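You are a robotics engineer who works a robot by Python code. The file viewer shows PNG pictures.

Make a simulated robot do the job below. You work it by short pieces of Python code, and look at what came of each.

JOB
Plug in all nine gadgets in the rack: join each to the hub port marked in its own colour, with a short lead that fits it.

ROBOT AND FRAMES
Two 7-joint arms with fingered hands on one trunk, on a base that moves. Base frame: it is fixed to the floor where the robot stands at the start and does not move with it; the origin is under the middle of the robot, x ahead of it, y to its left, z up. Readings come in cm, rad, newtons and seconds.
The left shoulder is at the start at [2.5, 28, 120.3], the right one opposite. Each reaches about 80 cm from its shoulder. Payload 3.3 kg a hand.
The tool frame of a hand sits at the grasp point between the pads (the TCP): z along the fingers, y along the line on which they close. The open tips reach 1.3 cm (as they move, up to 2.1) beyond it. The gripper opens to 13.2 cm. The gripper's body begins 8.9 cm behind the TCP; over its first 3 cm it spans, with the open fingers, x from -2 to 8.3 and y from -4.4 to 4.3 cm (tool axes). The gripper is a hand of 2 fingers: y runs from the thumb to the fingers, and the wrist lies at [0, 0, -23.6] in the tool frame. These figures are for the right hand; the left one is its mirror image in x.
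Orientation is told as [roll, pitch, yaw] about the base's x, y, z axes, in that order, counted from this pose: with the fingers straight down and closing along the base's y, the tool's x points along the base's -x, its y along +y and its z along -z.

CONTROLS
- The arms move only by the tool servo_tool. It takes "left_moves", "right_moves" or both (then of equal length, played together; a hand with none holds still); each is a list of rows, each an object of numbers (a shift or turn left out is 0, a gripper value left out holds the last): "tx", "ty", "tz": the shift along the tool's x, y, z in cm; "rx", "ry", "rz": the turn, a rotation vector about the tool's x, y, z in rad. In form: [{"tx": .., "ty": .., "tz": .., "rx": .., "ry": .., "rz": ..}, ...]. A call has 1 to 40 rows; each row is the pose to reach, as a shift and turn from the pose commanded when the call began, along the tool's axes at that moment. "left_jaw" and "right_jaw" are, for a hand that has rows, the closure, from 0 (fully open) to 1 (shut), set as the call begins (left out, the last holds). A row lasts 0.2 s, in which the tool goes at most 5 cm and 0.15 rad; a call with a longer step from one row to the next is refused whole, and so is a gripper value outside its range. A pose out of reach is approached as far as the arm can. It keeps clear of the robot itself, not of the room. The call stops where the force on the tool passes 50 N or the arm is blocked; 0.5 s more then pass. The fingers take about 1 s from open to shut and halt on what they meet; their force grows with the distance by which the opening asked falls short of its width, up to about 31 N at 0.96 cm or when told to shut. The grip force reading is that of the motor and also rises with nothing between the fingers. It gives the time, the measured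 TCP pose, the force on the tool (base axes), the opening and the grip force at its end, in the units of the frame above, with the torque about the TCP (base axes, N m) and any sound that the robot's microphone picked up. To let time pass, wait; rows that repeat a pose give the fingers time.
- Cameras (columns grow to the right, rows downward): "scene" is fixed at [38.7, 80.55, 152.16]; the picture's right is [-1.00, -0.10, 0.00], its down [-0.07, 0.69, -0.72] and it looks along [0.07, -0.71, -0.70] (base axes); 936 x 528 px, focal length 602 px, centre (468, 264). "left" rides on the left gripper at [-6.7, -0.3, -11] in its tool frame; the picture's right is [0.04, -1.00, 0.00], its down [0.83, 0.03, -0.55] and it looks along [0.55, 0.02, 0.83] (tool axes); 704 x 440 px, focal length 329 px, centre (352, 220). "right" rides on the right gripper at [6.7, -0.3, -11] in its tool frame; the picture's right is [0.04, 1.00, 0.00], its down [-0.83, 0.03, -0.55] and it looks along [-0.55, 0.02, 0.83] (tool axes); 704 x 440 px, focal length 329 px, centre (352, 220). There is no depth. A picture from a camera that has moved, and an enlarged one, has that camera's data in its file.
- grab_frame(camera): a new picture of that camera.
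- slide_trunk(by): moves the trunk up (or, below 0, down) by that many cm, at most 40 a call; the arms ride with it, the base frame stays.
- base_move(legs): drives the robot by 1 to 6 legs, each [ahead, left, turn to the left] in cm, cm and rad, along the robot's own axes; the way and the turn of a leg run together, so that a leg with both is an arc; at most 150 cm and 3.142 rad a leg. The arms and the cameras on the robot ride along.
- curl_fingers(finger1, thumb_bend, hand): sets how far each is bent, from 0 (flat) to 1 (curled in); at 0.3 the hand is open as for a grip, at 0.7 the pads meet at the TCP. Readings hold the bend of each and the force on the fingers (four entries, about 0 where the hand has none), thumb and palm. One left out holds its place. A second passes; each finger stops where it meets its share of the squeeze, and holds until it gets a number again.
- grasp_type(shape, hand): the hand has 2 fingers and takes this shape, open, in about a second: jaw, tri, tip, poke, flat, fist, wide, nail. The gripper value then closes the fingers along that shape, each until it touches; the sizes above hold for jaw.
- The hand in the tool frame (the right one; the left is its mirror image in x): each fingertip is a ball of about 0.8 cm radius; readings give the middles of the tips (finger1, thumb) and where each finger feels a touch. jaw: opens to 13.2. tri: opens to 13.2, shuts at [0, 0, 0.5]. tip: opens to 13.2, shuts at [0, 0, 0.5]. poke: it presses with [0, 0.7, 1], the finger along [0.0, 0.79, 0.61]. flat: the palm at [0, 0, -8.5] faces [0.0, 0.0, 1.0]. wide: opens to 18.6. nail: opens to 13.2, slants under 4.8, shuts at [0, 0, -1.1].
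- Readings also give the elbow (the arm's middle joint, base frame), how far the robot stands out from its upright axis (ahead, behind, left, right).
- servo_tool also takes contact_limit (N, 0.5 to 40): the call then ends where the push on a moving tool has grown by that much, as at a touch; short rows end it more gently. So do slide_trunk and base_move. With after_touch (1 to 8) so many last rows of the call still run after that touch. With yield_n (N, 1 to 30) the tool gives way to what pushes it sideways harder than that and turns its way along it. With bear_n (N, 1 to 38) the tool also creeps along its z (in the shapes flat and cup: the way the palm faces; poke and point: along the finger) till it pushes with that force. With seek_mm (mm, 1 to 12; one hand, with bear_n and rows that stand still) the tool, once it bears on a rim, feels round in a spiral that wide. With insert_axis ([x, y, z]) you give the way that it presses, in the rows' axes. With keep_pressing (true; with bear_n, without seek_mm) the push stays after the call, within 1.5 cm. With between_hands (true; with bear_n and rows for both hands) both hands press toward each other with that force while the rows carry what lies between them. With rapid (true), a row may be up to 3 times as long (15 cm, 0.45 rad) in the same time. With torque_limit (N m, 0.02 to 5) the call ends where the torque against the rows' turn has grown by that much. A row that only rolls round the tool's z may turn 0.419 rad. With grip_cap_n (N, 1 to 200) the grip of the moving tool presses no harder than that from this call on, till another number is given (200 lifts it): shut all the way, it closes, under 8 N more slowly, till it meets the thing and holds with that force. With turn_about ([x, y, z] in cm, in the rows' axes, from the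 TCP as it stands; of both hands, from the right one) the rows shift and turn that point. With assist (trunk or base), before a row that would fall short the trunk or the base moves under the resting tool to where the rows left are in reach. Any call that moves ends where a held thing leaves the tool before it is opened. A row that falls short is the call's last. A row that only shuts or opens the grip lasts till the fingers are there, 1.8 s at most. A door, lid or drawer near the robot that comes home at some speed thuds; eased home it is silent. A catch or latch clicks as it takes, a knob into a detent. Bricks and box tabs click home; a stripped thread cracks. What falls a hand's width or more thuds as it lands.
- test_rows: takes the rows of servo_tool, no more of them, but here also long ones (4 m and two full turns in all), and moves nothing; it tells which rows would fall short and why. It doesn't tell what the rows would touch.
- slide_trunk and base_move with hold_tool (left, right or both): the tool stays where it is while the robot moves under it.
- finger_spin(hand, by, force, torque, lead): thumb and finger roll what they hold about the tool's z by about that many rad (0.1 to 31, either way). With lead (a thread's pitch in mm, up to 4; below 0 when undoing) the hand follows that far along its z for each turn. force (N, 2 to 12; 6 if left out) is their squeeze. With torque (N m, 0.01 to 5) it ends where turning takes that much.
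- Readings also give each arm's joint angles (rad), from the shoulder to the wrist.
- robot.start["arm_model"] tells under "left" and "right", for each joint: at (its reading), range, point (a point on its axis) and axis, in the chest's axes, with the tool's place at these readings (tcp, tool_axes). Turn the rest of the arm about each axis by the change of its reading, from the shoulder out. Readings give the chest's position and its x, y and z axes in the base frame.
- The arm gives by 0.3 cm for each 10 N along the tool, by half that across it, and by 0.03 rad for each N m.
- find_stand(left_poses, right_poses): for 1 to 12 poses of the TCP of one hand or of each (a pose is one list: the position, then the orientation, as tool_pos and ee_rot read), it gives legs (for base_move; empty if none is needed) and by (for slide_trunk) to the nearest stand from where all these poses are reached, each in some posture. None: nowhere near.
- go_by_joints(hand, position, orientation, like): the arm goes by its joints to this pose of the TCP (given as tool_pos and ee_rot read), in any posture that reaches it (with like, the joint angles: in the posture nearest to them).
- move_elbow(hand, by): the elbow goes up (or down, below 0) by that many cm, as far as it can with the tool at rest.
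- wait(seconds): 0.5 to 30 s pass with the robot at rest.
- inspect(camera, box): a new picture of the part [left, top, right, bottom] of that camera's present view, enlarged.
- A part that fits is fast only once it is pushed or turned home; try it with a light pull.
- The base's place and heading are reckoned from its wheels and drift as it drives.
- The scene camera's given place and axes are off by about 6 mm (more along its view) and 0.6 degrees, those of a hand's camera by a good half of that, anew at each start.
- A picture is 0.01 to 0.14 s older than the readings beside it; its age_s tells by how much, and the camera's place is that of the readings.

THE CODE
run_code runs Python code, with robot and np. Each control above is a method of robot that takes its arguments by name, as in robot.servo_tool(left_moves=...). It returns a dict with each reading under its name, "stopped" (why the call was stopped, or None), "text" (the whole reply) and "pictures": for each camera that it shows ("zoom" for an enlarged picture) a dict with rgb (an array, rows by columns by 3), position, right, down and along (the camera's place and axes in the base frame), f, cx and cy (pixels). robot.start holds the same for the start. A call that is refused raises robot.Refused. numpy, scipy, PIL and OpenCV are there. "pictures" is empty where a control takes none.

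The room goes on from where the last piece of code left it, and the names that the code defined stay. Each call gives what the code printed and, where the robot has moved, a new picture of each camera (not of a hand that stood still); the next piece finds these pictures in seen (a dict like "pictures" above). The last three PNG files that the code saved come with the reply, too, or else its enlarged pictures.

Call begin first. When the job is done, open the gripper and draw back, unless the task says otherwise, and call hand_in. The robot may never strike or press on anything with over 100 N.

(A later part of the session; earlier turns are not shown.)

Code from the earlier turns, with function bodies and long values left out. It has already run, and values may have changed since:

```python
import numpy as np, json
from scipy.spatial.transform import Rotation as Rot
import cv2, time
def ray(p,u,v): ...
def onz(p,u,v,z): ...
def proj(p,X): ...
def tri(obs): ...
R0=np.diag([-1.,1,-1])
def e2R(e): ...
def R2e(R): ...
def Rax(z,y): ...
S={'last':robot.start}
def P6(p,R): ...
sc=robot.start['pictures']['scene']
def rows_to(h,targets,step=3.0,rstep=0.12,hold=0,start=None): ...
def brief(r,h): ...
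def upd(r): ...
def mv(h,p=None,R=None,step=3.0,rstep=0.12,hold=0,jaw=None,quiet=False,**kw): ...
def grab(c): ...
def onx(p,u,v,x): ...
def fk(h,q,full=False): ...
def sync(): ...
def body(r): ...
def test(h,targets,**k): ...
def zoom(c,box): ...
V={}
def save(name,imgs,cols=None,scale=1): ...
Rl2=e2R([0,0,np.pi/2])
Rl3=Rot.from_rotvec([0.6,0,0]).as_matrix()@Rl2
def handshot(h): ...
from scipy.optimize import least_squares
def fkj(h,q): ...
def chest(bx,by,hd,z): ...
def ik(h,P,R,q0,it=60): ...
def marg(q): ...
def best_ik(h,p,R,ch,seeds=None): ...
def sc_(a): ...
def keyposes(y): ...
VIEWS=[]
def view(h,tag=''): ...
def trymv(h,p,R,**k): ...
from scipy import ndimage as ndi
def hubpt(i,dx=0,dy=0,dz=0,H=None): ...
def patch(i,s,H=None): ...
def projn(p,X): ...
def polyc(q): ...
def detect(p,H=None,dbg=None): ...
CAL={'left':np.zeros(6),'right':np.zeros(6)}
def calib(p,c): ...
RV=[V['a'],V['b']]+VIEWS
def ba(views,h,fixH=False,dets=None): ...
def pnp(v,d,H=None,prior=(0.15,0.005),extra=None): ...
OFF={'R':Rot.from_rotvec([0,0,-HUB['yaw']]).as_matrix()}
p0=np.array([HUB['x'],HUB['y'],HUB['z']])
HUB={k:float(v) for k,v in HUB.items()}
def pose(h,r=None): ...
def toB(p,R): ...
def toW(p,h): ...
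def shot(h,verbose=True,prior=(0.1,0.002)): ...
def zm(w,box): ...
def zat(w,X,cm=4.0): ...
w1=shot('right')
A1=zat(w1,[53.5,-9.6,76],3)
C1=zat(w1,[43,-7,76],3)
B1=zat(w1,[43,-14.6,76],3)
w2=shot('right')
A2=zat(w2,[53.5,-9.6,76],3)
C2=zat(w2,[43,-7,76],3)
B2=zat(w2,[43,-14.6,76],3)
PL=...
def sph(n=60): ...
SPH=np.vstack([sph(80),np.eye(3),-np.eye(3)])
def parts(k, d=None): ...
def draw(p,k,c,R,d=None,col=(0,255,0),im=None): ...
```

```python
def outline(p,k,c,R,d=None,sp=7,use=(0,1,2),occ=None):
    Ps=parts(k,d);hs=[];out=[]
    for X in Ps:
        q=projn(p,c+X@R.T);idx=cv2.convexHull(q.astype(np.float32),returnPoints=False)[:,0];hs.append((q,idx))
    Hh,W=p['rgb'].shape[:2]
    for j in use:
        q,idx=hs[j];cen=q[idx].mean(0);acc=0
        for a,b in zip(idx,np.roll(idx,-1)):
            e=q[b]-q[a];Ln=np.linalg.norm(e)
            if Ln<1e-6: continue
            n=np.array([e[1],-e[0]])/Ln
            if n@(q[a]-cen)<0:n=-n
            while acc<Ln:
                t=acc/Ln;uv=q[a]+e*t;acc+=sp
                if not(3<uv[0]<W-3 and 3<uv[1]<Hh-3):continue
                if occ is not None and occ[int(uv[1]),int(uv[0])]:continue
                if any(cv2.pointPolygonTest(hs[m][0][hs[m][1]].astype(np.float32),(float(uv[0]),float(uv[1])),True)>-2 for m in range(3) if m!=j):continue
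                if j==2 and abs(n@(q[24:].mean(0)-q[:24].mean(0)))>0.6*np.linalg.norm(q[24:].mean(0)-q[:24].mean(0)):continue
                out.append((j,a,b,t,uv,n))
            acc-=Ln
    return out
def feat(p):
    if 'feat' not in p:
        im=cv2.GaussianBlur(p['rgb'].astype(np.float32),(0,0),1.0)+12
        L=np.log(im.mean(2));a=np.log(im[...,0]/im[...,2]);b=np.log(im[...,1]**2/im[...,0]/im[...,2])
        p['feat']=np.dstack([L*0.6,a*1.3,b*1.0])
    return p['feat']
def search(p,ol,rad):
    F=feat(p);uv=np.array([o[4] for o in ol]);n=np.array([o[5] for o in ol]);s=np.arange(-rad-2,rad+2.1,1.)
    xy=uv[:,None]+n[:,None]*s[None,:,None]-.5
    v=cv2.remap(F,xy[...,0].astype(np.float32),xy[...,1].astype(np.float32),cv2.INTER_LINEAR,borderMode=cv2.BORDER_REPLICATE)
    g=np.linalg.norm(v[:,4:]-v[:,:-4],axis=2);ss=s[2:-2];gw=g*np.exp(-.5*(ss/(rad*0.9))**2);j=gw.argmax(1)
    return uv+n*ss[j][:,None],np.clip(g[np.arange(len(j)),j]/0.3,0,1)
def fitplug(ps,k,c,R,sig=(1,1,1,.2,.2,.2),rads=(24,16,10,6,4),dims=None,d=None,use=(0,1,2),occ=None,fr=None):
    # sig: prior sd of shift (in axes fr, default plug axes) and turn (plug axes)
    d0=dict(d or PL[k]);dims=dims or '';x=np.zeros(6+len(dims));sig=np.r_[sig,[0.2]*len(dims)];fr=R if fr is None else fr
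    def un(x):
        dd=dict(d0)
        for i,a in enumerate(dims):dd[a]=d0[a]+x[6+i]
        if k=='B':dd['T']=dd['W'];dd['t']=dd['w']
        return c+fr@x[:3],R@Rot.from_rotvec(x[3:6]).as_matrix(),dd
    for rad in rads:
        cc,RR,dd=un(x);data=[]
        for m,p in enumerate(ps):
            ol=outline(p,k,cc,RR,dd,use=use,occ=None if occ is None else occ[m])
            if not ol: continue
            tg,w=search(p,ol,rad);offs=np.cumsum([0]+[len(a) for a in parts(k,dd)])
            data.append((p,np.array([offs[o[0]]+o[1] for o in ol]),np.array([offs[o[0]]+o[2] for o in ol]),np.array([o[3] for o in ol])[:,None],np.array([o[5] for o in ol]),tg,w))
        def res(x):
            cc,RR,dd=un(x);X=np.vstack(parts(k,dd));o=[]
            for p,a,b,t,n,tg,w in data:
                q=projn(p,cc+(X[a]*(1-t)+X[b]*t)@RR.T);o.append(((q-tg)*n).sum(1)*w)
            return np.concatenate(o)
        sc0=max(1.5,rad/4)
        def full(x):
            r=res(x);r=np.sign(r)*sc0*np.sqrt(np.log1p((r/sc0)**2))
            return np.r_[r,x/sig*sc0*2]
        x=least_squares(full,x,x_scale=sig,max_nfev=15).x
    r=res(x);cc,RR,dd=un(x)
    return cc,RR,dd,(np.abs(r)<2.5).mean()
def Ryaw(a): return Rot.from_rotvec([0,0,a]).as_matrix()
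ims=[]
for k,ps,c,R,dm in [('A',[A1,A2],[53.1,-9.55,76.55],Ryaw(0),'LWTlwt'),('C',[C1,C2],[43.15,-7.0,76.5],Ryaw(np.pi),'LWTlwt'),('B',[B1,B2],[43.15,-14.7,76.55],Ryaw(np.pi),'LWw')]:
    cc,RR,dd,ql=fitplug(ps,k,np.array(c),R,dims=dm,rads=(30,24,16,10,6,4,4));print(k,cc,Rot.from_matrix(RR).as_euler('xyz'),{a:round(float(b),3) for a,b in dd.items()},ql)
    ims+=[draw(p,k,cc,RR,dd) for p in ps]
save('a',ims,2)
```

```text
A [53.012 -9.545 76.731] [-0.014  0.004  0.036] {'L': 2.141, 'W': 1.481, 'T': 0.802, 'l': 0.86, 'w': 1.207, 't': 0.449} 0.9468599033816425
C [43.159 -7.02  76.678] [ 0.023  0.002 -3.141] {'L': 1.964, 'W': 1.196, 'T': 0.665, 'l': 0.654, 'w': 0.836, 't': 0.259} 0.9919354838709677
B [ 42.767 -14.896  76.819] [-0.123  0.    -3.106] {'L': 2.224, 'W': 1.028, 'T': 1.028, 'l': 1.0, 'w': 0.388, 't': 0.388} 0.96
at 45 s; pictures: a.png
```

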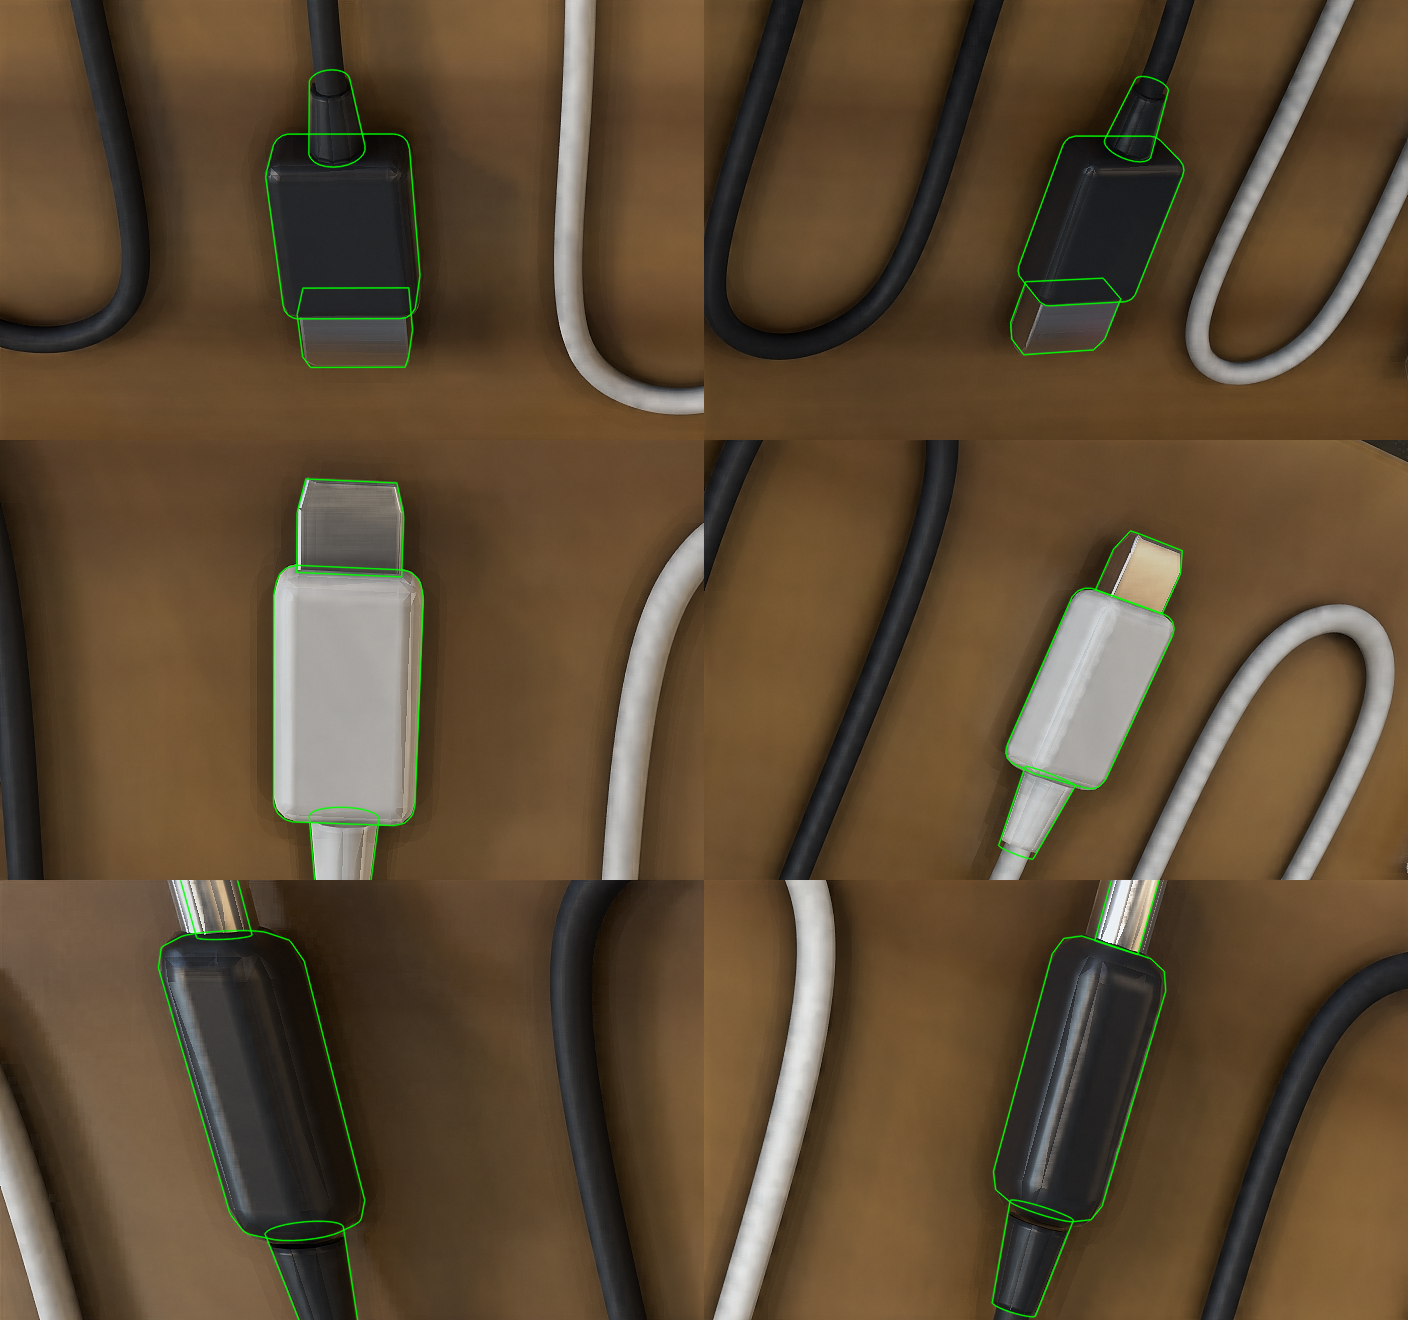

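```python
PL={'A':dict(L=2.17,W=1.49,T=0.8,l=0.85,w=1.2,t=0.45),'C':dict(L=1.98,W=1.2,T=0.66,l=0.65,w=0.83,t=0.26),'B':dict(L=2.2,W=0.98,T=0.98,l=0.95,w=0.55,t=0.55)}
ZT=76.33
mv('left',[42,28,104],Rl2,quiet=True)
trymv('left',[44,38,106],Rl3,quiet=True)
ims=[]
def tipshot(h):
    p,R=pose(h);c=proj(sc,p-R[:,2]*1.0)
    return zoom('scene',[c[0]-60,c[1]-40,c[0]+60,c[1]+40])
for sh in ('jaw','tip','nail'):
    upd(robot.grasp_type(shape=sh,hand='left'))
    r=mv('left',jaw=0.9,hold=5,quiet=True);print(sh,r['left_fingertips'],r['left_bend'],r['left_finger_gap']);ims+=[tipshot('left'),zoom('left',[250,150,470,290])]
save('a',ims,2,0.8)
```

```text
jaw [[0.05, 1.32, 0.44], [-0.03, -1.49, 0.5]] [0.66, 0.66] 1.25
tip [[0.04, 1.51, 0.53], [0.01, -1.45, 0.43]] [0.66, 0.66] 1.36
nail [[0.01, 1.42, -1.04], [0.04, -1.54, -1.16]] [0.72, 0.56] 1.29
at 63 s; pictures: scene, left, a.png
```

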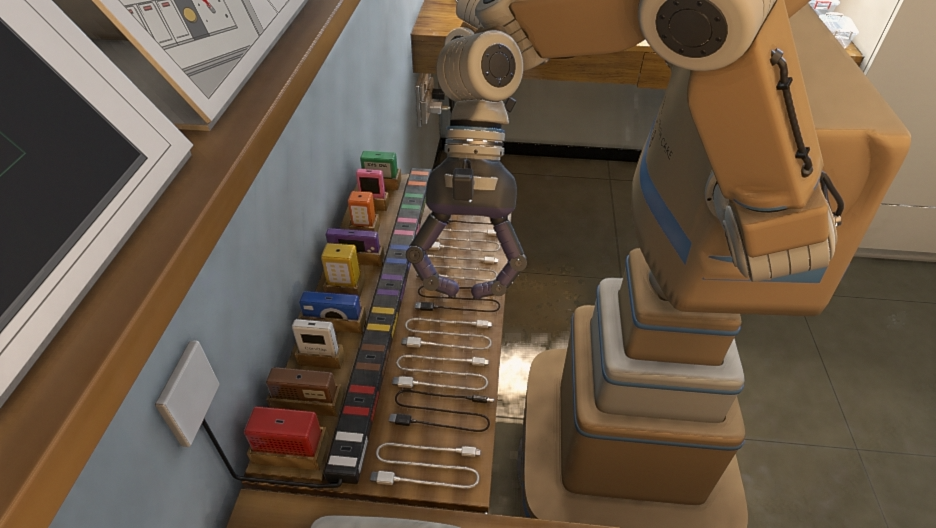

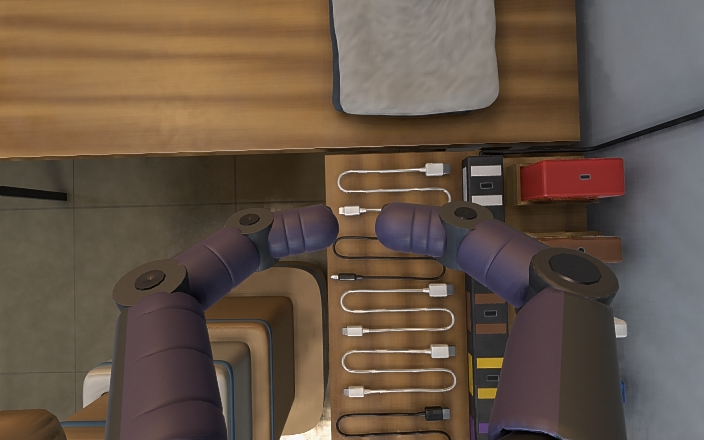

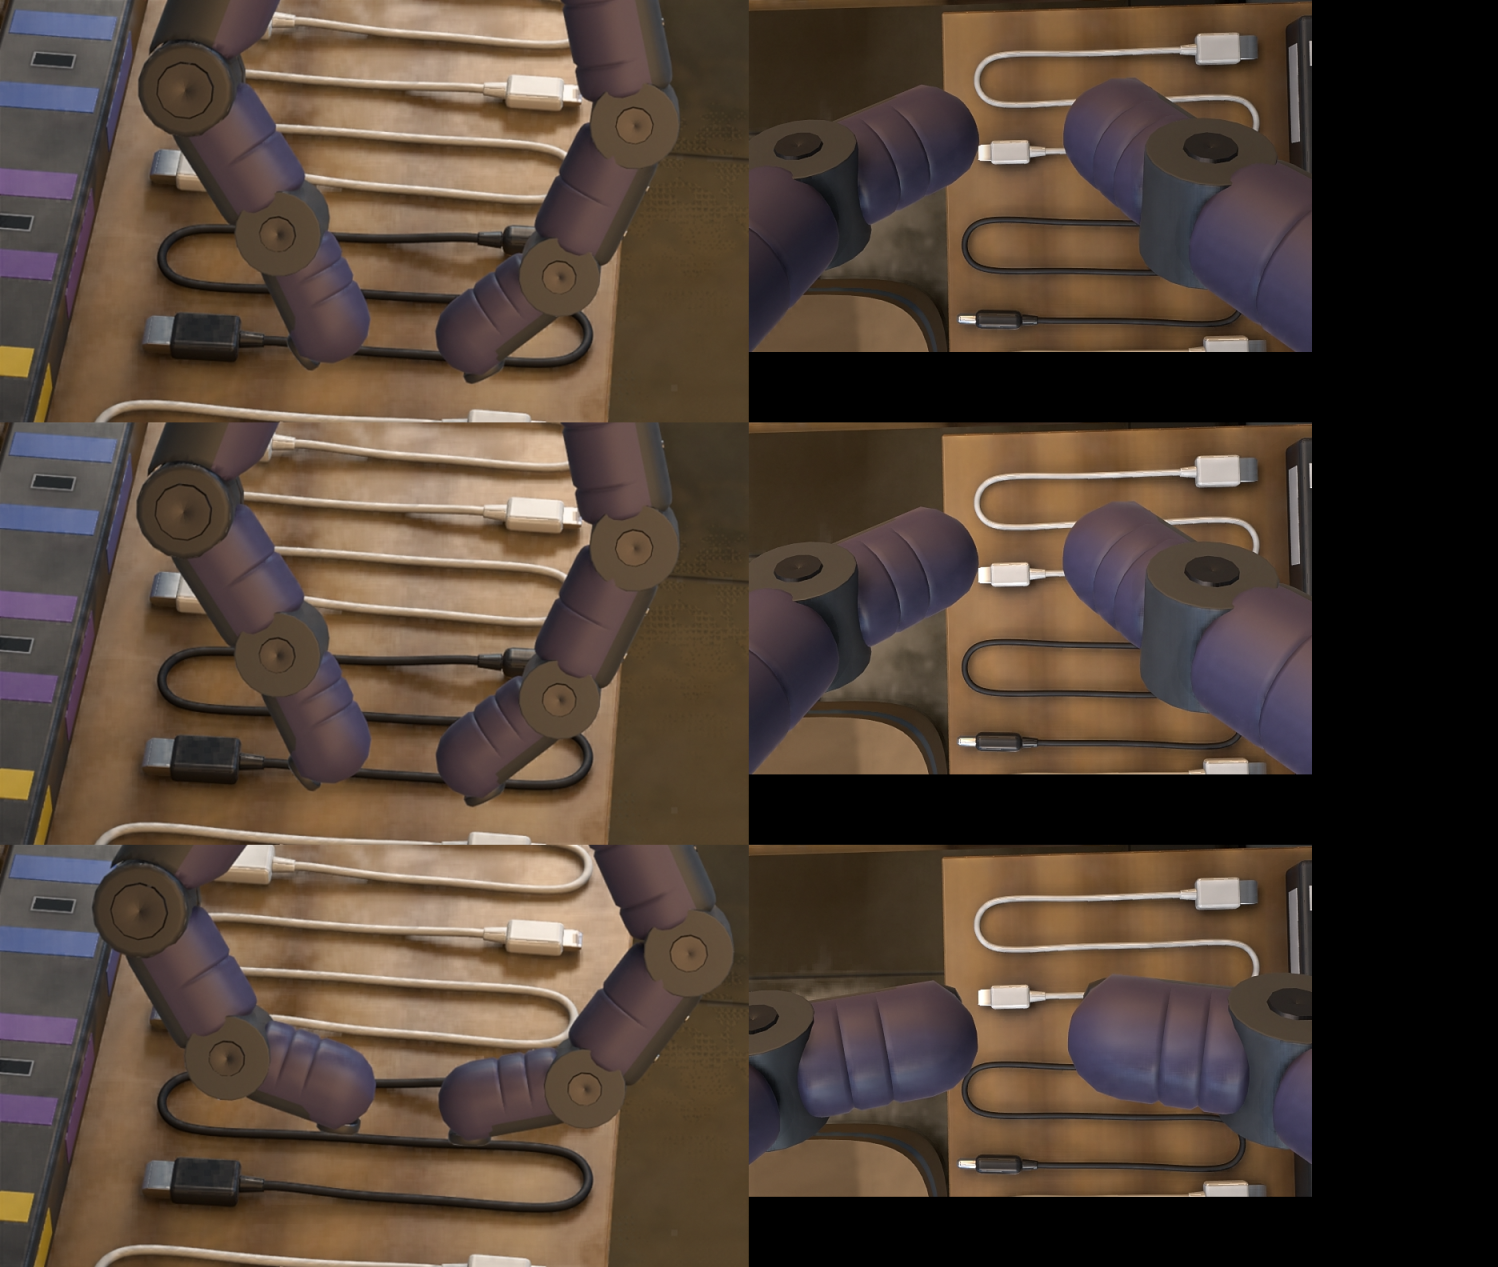

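```python
upd(robot.grasp_type(shape='jaw',hand='left'))
mv('left',[42,28,104],Rl2,jaw=0.85,quiet=True)
mv('left',[38,30,106],e2R([0,0,0.5]),quiet=True)
def chestW():
    r=S['last'];return OFF['R']@np.array(r['chest position'])+OFF['t'],OFF['R']@np.array(r['chest axes']).T
s,c=sc_(32)
RA=Rax([c,0,-s],[0,-1,0]);RI=Rax([0,s,-c],[-1,0,0])
for n,p,R in [('pre',[52.5,-9.55,83],RA),('pick',[52.4,-9.55,77.4],RA),('ins',[59.5,-19.9,82],RI)]:
    print(n)
    for m,q,e in best_ik('right',p,R,chestW()): print('  ',m,q.round(2),e.round(1))
mv('right',[48,-14,90],R0,jaw=0.85)
test('right',[([50,-12,90],e2R([0,0,1.57])),([50,-12,90],e2R([0,0,3.14])),([52.5,-9.55,83],RA),([52.4,-9.55,77.4],RA)],step=6,rstep=0.3)
```

```text
pre
   0.23 [ 0.74  0.26 -1.03  2.08 -0.91 -1.77 -2.77] [ 29.3 -33.3  88.7]
   0.12 [ 1.37  0.29 -2.07  2.09  0.75 -1.75  2.89] [ 37.4 -34.  101.3]
   0.11 [ 1.36  0.29 -2.07  2.1   0.73 -1.75  2.89] [ 37.3 -34.1 101.2]
   0.0 [ 0.12 -0.4  -0.76  2.04  1.38 -0.74  0.53] [ 13.8 -14.9  84.3]
   0.0 [ 0.12 -0.4  -0.76  2.04  1.38 -0.74  0.53] [ 13.8 -14.9  84.3]
   0.0 [ 1.95 -0.4  -2.36  2.04 -1.47 -0.77 -0.49] [ 35.5 -15.  116.5]
pick
   0.35 [ 0.97  0.31 -1.46  1.95 -0.87 -1.66 -2.38] [ 32.9 -34.5  92.9]
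   0.34 [ 0.94  0.3  -1.41  1.94 -0.98 -1.67 -2.32] [ 32.5 -34.1  92.3]
   0.19 [ 0.09 -0.21 -0.83  1.91  1.2  -0.73  0.93] [ 12.8 -20.   82.2]
   0.19 [ 0.09 -0.21 -0.83  1.91  1.2  -0.73  0.93] [ 12.8 -20.   82.2]
   0.12 [ 1.34  0.18 -2.31  1.94  0.99 -1.67  2.88] [ 37.4 -31.4 100.1]
   0.12 [ 1.34  0.18 -2.31  1.94  0.99 -1.67  2.88] [ 37.4 -31.4 100.1]
ins
   0.47 [ 1.73  0.43 -1.95  0.92 -1.    0.75 -0.89] [ 37.6 -37.9 111.8]
   0.45 [ 1.72  0.42 -1.94  0.91 -1.02  0.74 -0.91] [ 37.7 -37.8 111.7]
   0.43 [ 1.72  0.42 -1.92  0.9  -1.04  0.73 -0.92] [ 37.7 -37.7 111.5]
   0.41 [ 1.71  0.42 -1.9   0.88 -1.06  0.72 -0.94] [ 37.8 -37.6 111.4]
   0.4 [ 1.71  0.42 -1.9   0.88 -1.06  0.72 -0.95] [ 37.8 -37.6 111.4]
   0.39 [ 1.7   0.42 -1.88  0.87 -1.08  0.72 -0.96] [ 37.8 -37.5 111.3]
right pos [ 47.97 -13.96  90.04] rot [0.    0.    0.002] F [0.4, -0.4, 0.1] M [-0.01, 0.03, 0.0] gap 4.79 gf 0.1 q [ 2.24  0.17 -2.1   1.66 -1.11  0.56  1.46] stop: None
right hand would fall short: row 16, 17 (row 16: the arm would meet the robot's body; short by 0.9 cm and 0.122 rad; another posture of the arm reaches the last pose; with assist the robot looks for a place from which the rows are in reach)
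right fingertips at the last pose, as now bent (base frame): [[53.0, -11.7, 77.1], [52.9, -6.4, 77.1]]
at 70 s; pictures: scene, right, left
```

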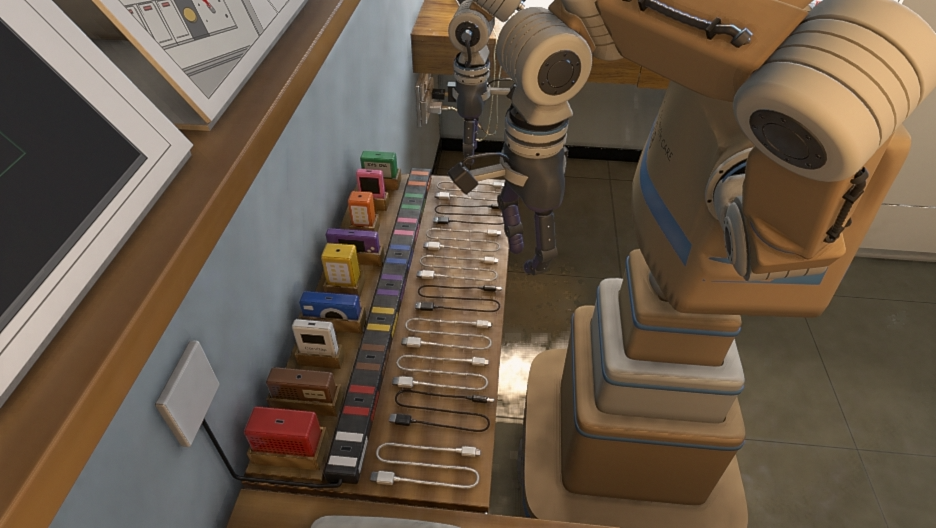

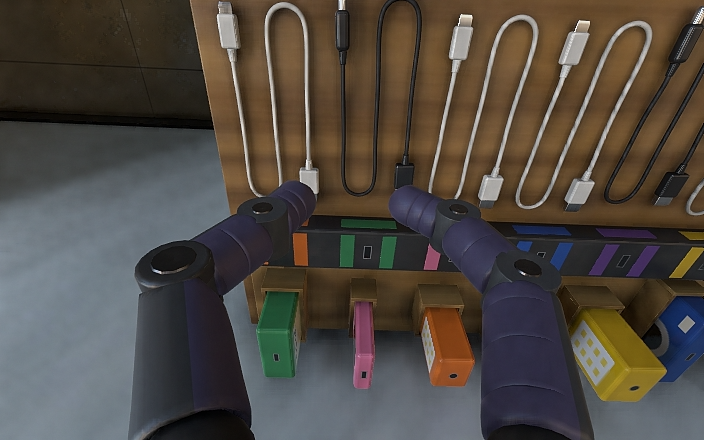

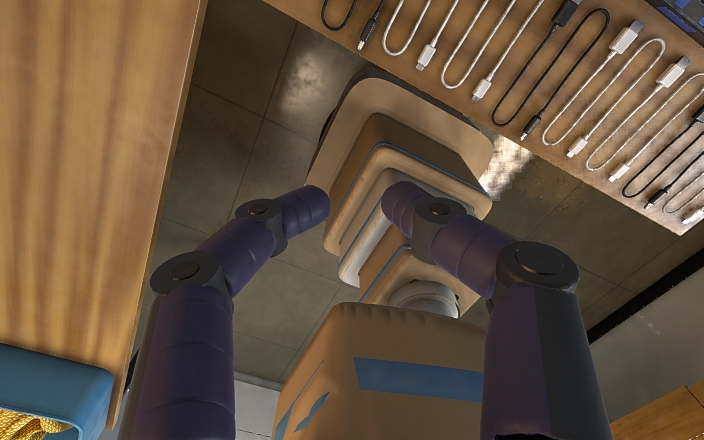

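```python
mv('right',[42,-20,96],R0,quiet=True)
mv('left',jaw=0.0,hold=4,quiet=True)
LV=[]
for p,e in [([46,28,98],[0,0,1.57]),([52,26,94],[0,0,1.57]),([55,20,94],[0.2,0,1.57]),([52,24,92],[0,0,2.3]),([50,26,90],[0,0,3.0]),([50,34,90],[0,0,3.14]),([50,16,90],[0,0,3.14]),([50,20,90],[-0.3,0,3.14]),([50,28,90],[0.2,-0.2,3.14])]:
    if trymv('left',p,e2R(e),quiet=True):
        upd(robot.wait(seconds=0.5));v=toW(grab('left'),'left');LV.append(v);print(p,e,S['last']['left_joint angles'])
for it in range(3):
    CL,_=ba(LV,'left',fixH=True);CAL['left']=CL
save('a',LV,3,0.7)
```

```text
[46, 28, 98] [0, 0, 1.57] [2.536, 0.508, -2.238, 1.801, -1.262, 0.707, -0.433]
[52, 26, 94] [0, 0, 1.57] [2.346, 0.353, -2.288, 1.517, -1.192, 0.682, -0.52]
NO [55, 20, 94] left hand would fall short: row 3 (row 3: joint 3 at its end (1 is at the shoulder); short by 1.3 cm and 0.035 rad; the last pose is in reach with the trunk moved by 15.0 cm; with assist the robot looks for a place from which the rows are in reach)
l
[52, 24, 92] [0, 0, 2.3] [2.239, 0.351, -2.15, 1.51, -1.272, 0.583, 0.236]
[50, 26, 90] [0, 0, 3.0] [2.204, 0.473, -2.089, 1.658, -1.299, 0.476, 0.979]
[50, 34, 90] [0, 0, 3.14] [2.241, 0.646, -2.19, 1.625, -1.326, 0.464, 0.881]
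[50, 16, 90] [0, 0, 3.14] [2.168, 0.206, -2.039, 1.548, -1.241, 0.534, 1.302]
[50, 20, 90] [-0.3, 0, 3.14] [2.248, -0.026, -2.264, 1.482, -1.288, 0.616, 1.285]
[50, 28, 90] [0.2, -0.2, 3.14] [2.211, 0.461, -2.347, 1.379, -1.162, 0.871, 0.867]
15 [0.027 0.496] [0.406 0.783]
13 [ 1.902 -0.318] [0.346 0.273]
13 [-0.852  0.711] [0.459 0.161]
9 [-0.166 -0.069] [0.308 0.171]
8 [-0.241  0.116] [0.19  0.263]
10 [ 2.109 -0.732] [0.472 0.29 ]
9 [0.703 0.347] [0.566 0.279]
10 [-1.988 -0.779] [0.299 0.316]
[-0.221 -0.09   0.223 -0.     0.001 -0.008] {'x': 59.47064502141627, 'y': -19.86345771819456, 'z': 78.89995861631667, 'pitch': 7.658599102041539, 'yaw': 0.0}
13 [0.024 0.457] [0.309 0.738]
12 [ 1.939 -0.394] [0.474 0.302]
14 [-0.922  0.599] [0.676 0.186]
9 [-0.115 -0.039] [0.424 0.185]
8 [-0.249  0.169] [0.18  0.244]
10 [ 2.147 -0.694] [0.485 0.238]
9 [0.716 0.369] [0.566 0.366]
10 [-1.939 -0.732] [0.213 0.318]
[-0.185 -0.129  0.231 -0.002 -0.    -0.008] {'x': 59.47064502141627, 'y': -19.86345771819456, 'z': 78.89995861631667, 'pitch': 7.658599102041539, 'yaw': 0.0}
13 [-0.017  0.499] [0.273 0.725]
12 [ 1.933 -0.364] [0.467 0.278]
13 [-0.812  0.638] [0.503 0.159]
9 [-0.132 -0.042] [0.37  0.196]
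8 [-0.248  0.159] [0.186 0.244]
10 [ 2.139 -0.704] [0.498 0.236]
9 [0.715 0.363] [0.58  0.357]
10 [-1.959 -0.737] [0.25  0.327]
[-0.197 -0.118  0.232 -0.001 -0.    -0.008] {'x': 59.47064502141627, 'y': -19.86345771819456, 'z': 78.89995861631667, 'pitch': 7.658599102041539, 'yaw': 0.0}
at 90 s; pictures: scene, right, left, a.png
```

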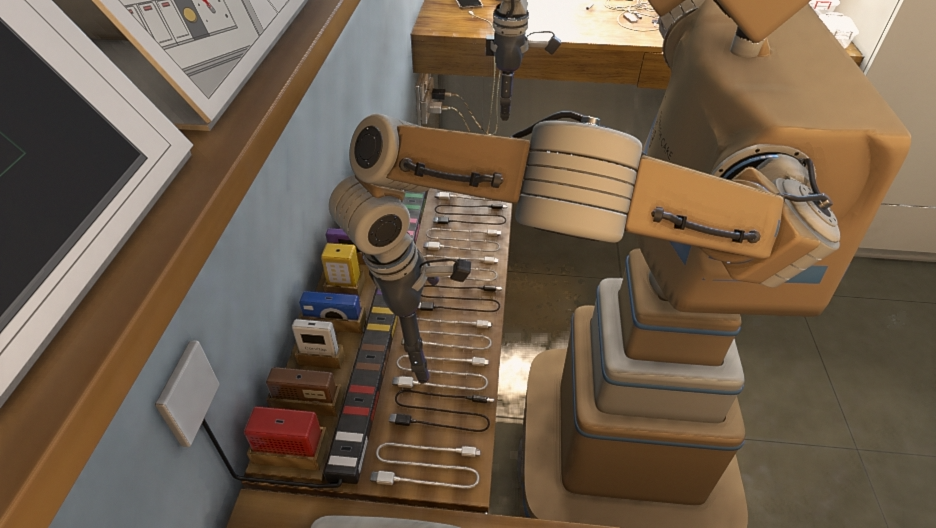

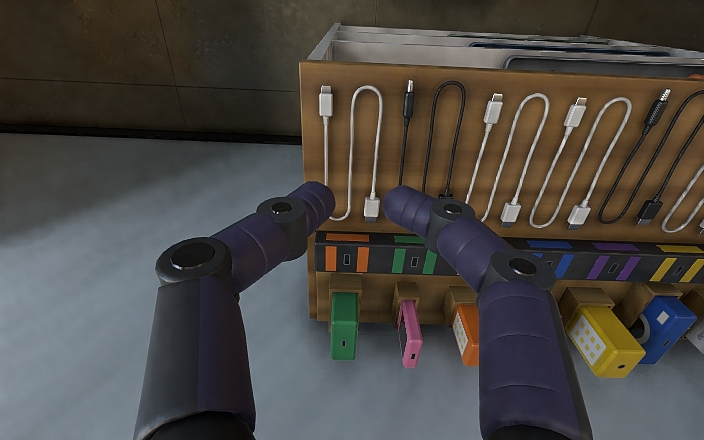

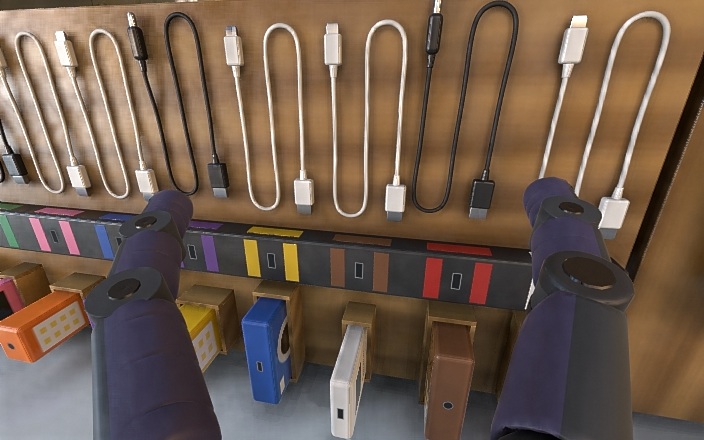

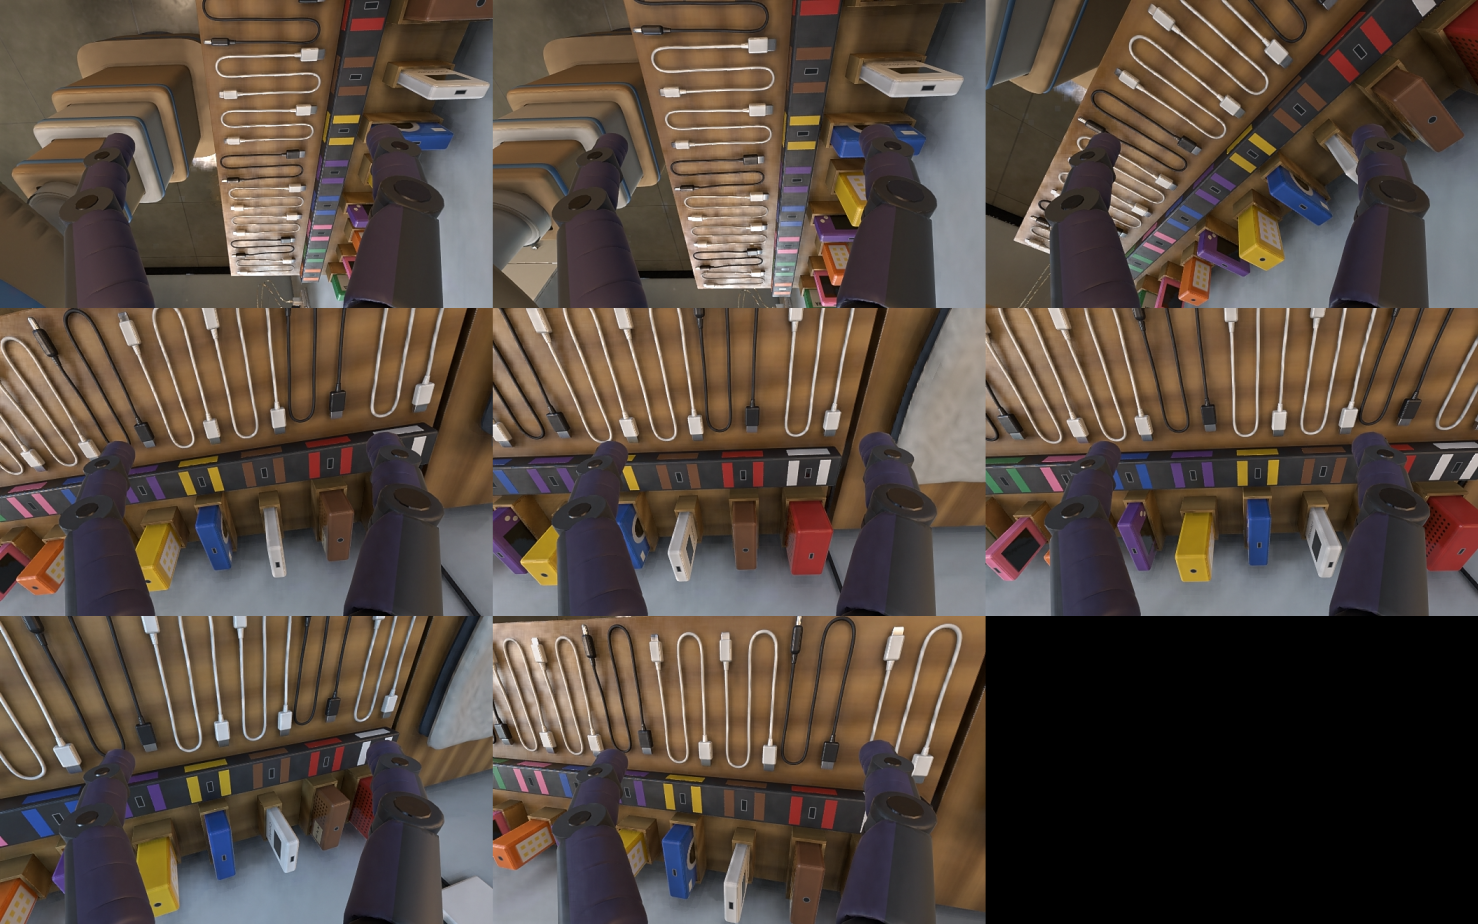

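```python
RVw=[]
for v in RV:
    q=dict(v);q['position']=OFF['R']@q['position']+OFF['t']
    for k in ('right','down','along'):q[k]=OFF['R']@q[k]
    RVw.append(q)
dR=[detect(calib(v,CAL['right'])) for v in RVw];dL=[detect(calib(v,CAL['left'])) for v in LV]
nv=len(RVw)+len(LV)
def unp(x): return x[:6],x[6:12],dict(zip(['x','y','z','pitch','yaw'],x[12:17])),x[17:].reshape(-1,6)
def res(x):
    cr,cl,H,pv=unp(x);o=[]
    for j,(v,d) in enumerate(zip(RVw+LV,dR+dL)):
        q=calib(calib(v,cr if j<len(RVw) else cl),pv[j])
        for i,s,uv in d:o+=list((polyc(projn(q,patch(i,s,H)))[0]-uv)/0.15)
    return np.r_[o,cr[:3]/.35,cr[3:]/.006,cl[:3]/.35,cl[3:]/.006,(pv[:,:3]/.06).ravel(),(pv[:,3:]/.0015).ravel()]
s=least_squares(res,np.r_[CAL['right'],CAL['left'],[HUB[k] for k in ['x','y','z','pitch','yaw']],np.zeros(6*nv)],loss='soft_l1',f_scale=2,x_scale='jac',max_nfev=25)
cr,cl,H,pv=unp(s.x);print(cr,cl,H,pv[:,:3].std(0),pv[:,3:].std(0));print(pv[:,:3].T)
```

```text
[-0.21  -0.046 -0.34   0.    -0.001 -0.001] [-0.104 -0.08   0.232  0.002 -0.    -0.007] {'x': np.float64(59.47654212268456), 'y': np.float64(-19.98363237227956), 'z': np.float64(78.73133204721795), 'pitch': np.float64(7.695047886765229), 'yaw': np.float64(-0.002020931622638449)} [0.055 0.037 0.055] [0.001 0.001 0.001]
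[[-0.017  0.004  0.051 -0.043 -0.021  0.025 -0.036  0.032 -0.02   0.043 -0.06  -0.003  0.028  0.154 -0.011 -0.101]
 [ 0.022 -0.096  0.027 -0.018  0.027  0.014  0.018 -0.016  0.034 -0.066  0.013  0.002  0.039 -0.035  0.028 -0.024]
 [ 0.013  0.073  0.108 -0.039  0.036 -0.066 -0.088 -0.035  0.031 -0.033  0.007  0.083  0.042 -0.025 -0.053 -0.034]]
at 90 s; pictures: none, as the robot has not moved
```

```python
CAL['right']=cr.copy();CAL['left']=cl.copy()
Rd=Ryaw(-H['yaw']);p0=np.array([H['x'],H['y'],H['z']]);td=p0-Rd@p0
def xf(q,Rd,td):
    q=dict(q);q['position']=Rd@q['position']+td
    for k in ('right','down','along'):q[k]=Rd@q[k]
    return q
ALLV=[xf(calib(calib(v,cr if j<len(RVw) else cl),pv[j]),Rd,td) for j,v in enumerate(RVw+LV)]
OFF={'R':Rd@OFF['R'],'t':Rd@OFF['t']+td};HUB={k:float(v) for k,v in H.items()};HUB['yaw']=0.0;sync()
GN=['green','pink','orange','purple','yellow','blue','white','brown','red']
def darkblob(p,X,rad=0.9):
    c=proj(p,X);d=(X-p['position'])@p['along'];r=int(rad*p['f']/d)+2;Hh,W=p['rgb'].shape[:2]
    if d<3 or not(r<c[0]<W-r and r<c[1]<Hh-r):return None
    x0,y0=int(c[0])-r,int(c[1])-r;sub=p['rgb'][y0:y0+2*r,x0:x0+2*r].astype(float).max(2)
    bg=np.percentile(sub,65);lo=sub.min()
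    if bg<lo*1.6+10:return None
    w=np.clip((bg*0.85-sub)/(bg*0.85-lo*1.3),0,1);lab,n=ndi.label(w>0.4);best=None
    for l in range(1,n+1):
        m=lab==l
        if m[0].any() or m[-1].any() or m[:,0].any() or m[:,-1].any() or m.sum()<5:continue
        if best is None or m.sum()>best.sum():best=m
    if best is None:return None
    w=w*ndi.binary_dilation(best);yy,xx=np.mgrid[:2*r,:2*r]
    return np.array([(w*xx).sum()/w.sum()+x0+.5,(w*yy).sum()/w.sum()+y0+.5])
GP={}
init={'white':tri([(ALLV[-1],340,413),(ALLV[9],621,125)])[0],'brown':tri([(ALLV[-1],447,406),(ALLV[10],638,171)])[0]}
for i,(n,z) in enumerate(zip(GN,[84.2,85.5,85.5,83.3,86,82.9,85.5,82.5,83.5])):
    X=np.array([67.4,HUB['y']+i*HUB['pitch'],z]);X=init.get(n,X)
    for it in range(3):
        ob=[(p,*u) for p in ALLV for u in [darkblob(p,X,1.2 if it==0 else 0.9)] if u is not None]
        if len(ob)<2:break
        X,e=tri(ob)
        while max(e)>0.08 and len(ob)>2: ob.pop(int(np.argmax(e)));X,e=tri(ob)
    GP[n]=X;print(n,X,len(ob),e)
```

```text
green [ 67.474 -19.985  83.949] 6 [0.007, 0.002, 0.004, 0.008, 0.013, 0.009]
pink [ 67.48  -12.285  85.354] 5 [0.009, 0.001, 0.006, 0.008, 0.014]
orange [67.504 -4.58  85.246] 10 [0.01, 0.002, 0.004, 0.009, 0.016, 0.004, 0.008, 0.011, 0.008, 0.008]
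purple [67.484  3.115 83.154] 6 [0.012, 0.016, 0.01, 0.006, 0.012, 0.013]
yellow [67.482 10.813 85.955] 8 [0.011, 0.003, 0.016, 0.012, 0.013, 0.013, 0.011, 0.016]
blue [67.483 18.508 82.758] 10 [0.014, 0.008, 0.011, 0.007, 0.004, 0.004, 0.006, 0.018, 0.012, 0.016]
white [67.496 26.198 85.54 ] 7 [0.012, 0.008, 0.006, 0.014, 0.004, 0.01, 0.006]
brown [67.487 33.894 83.256] 6 [0.006, 0.006, 0.007, 0.003, 0.021, 0.008]
red [67.47  41.584 84.26 ] 2 [0.006, 0.006]
at 90 s; pictures: none, as the robot has not moved
```

```python
mv('left',[46,28,100],e2R([0,0,3.14]),quiet=True)
mv('left',[42,28,104],Rl2,quiet=True)
trymv('left',[44,38,106],Rl3,quiet=True)
ims=[]
def tipshot(h):
    p,R=pose(h);c=proj(sc,p-R[:,2]*4.0)
    return zoom('scene',[c[0]-110,c[1]-75,c[0]+110,c[1]+75])
for f,t in [(0.3,0.7),(0.3,0.8),(0.4,0.9),(0.4,1.0),(0.5,0.85),(0.6,0.75),(0.85,0.5),(1.0,0.4)]:
    r=upd(robot.curl_fingers(finger1=f,thumb_bend=t,hand='left'));r=upd(robot.wait(seconds=0.5))
    print(f,t,r['left_fingertips'],r['left_bend'],r['left_finger_gap'],r['left_finger forces']);ims.append(tipshot('left'))
save('a',ims,4,0.45)
```

```text
0.3 0.7 [[-0.05, 7.42, 0.55], [0.02, -0.84, 0.57]] [0.3, 0.7] 6.8 [0.0, 0.0, 0.0, 0.0, 0.0, 0.0]
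0.3 0.8 [[-0.05, 7.42, 0.55], [0.01, 0.8, -0.52]] [0.3, 0.8] 5.2 [0.0, 0.0, 0.1, 0.0, 0.0, 0.0]
0.4 0.9 [[0.07, 5.79, 0.51], [-0.06, 2.11, -2.68]] [0.4, 0.92] 3.35 [0.1, 0.1, 0.1, 0.0, 0.0, 0.0]
0.4 1.0 [[0.07, 5.79, 0.51], [0.02, 2.95, -3.61]] [0.4, 1.0] 3.53 [0.0, 0.0, 0.0, 0.0, 0.1, 0.0]
0.5 0.85 [[-0.06, 4.04, 0.53], [-0.03, 1.7, -1.96]] [0.5, 0.87] 2.02 [0.1, 0.0, 0.0, 0.0, 0.0, 0.0]
0.6 0.75 [[0.01, 2.54, 0.57], [0.01, 0.57, -0.84]] [0.6, 0.77] 0.82 [0.0, 0.0, 0.0, 0.1, 0.0, 0.0]
0.85 0.5 [[0.03, -1.42, -1.62], [-0.01, -3.25, -0.02]] [0.85, 0.43] 0.9 [0.0, 0.0, 0.0, 0.1, 0.1, 0.0]
1.0 0.4 [[-0.02, -2.14, -4.34], [0.0, -5.14, 0.3]] [1.0, 0.36] 4.06 [0.0, 0.0, 0.0, 0.0, 0.0, 0.0]
at 111 s; pictures: scene, left, a.png
```

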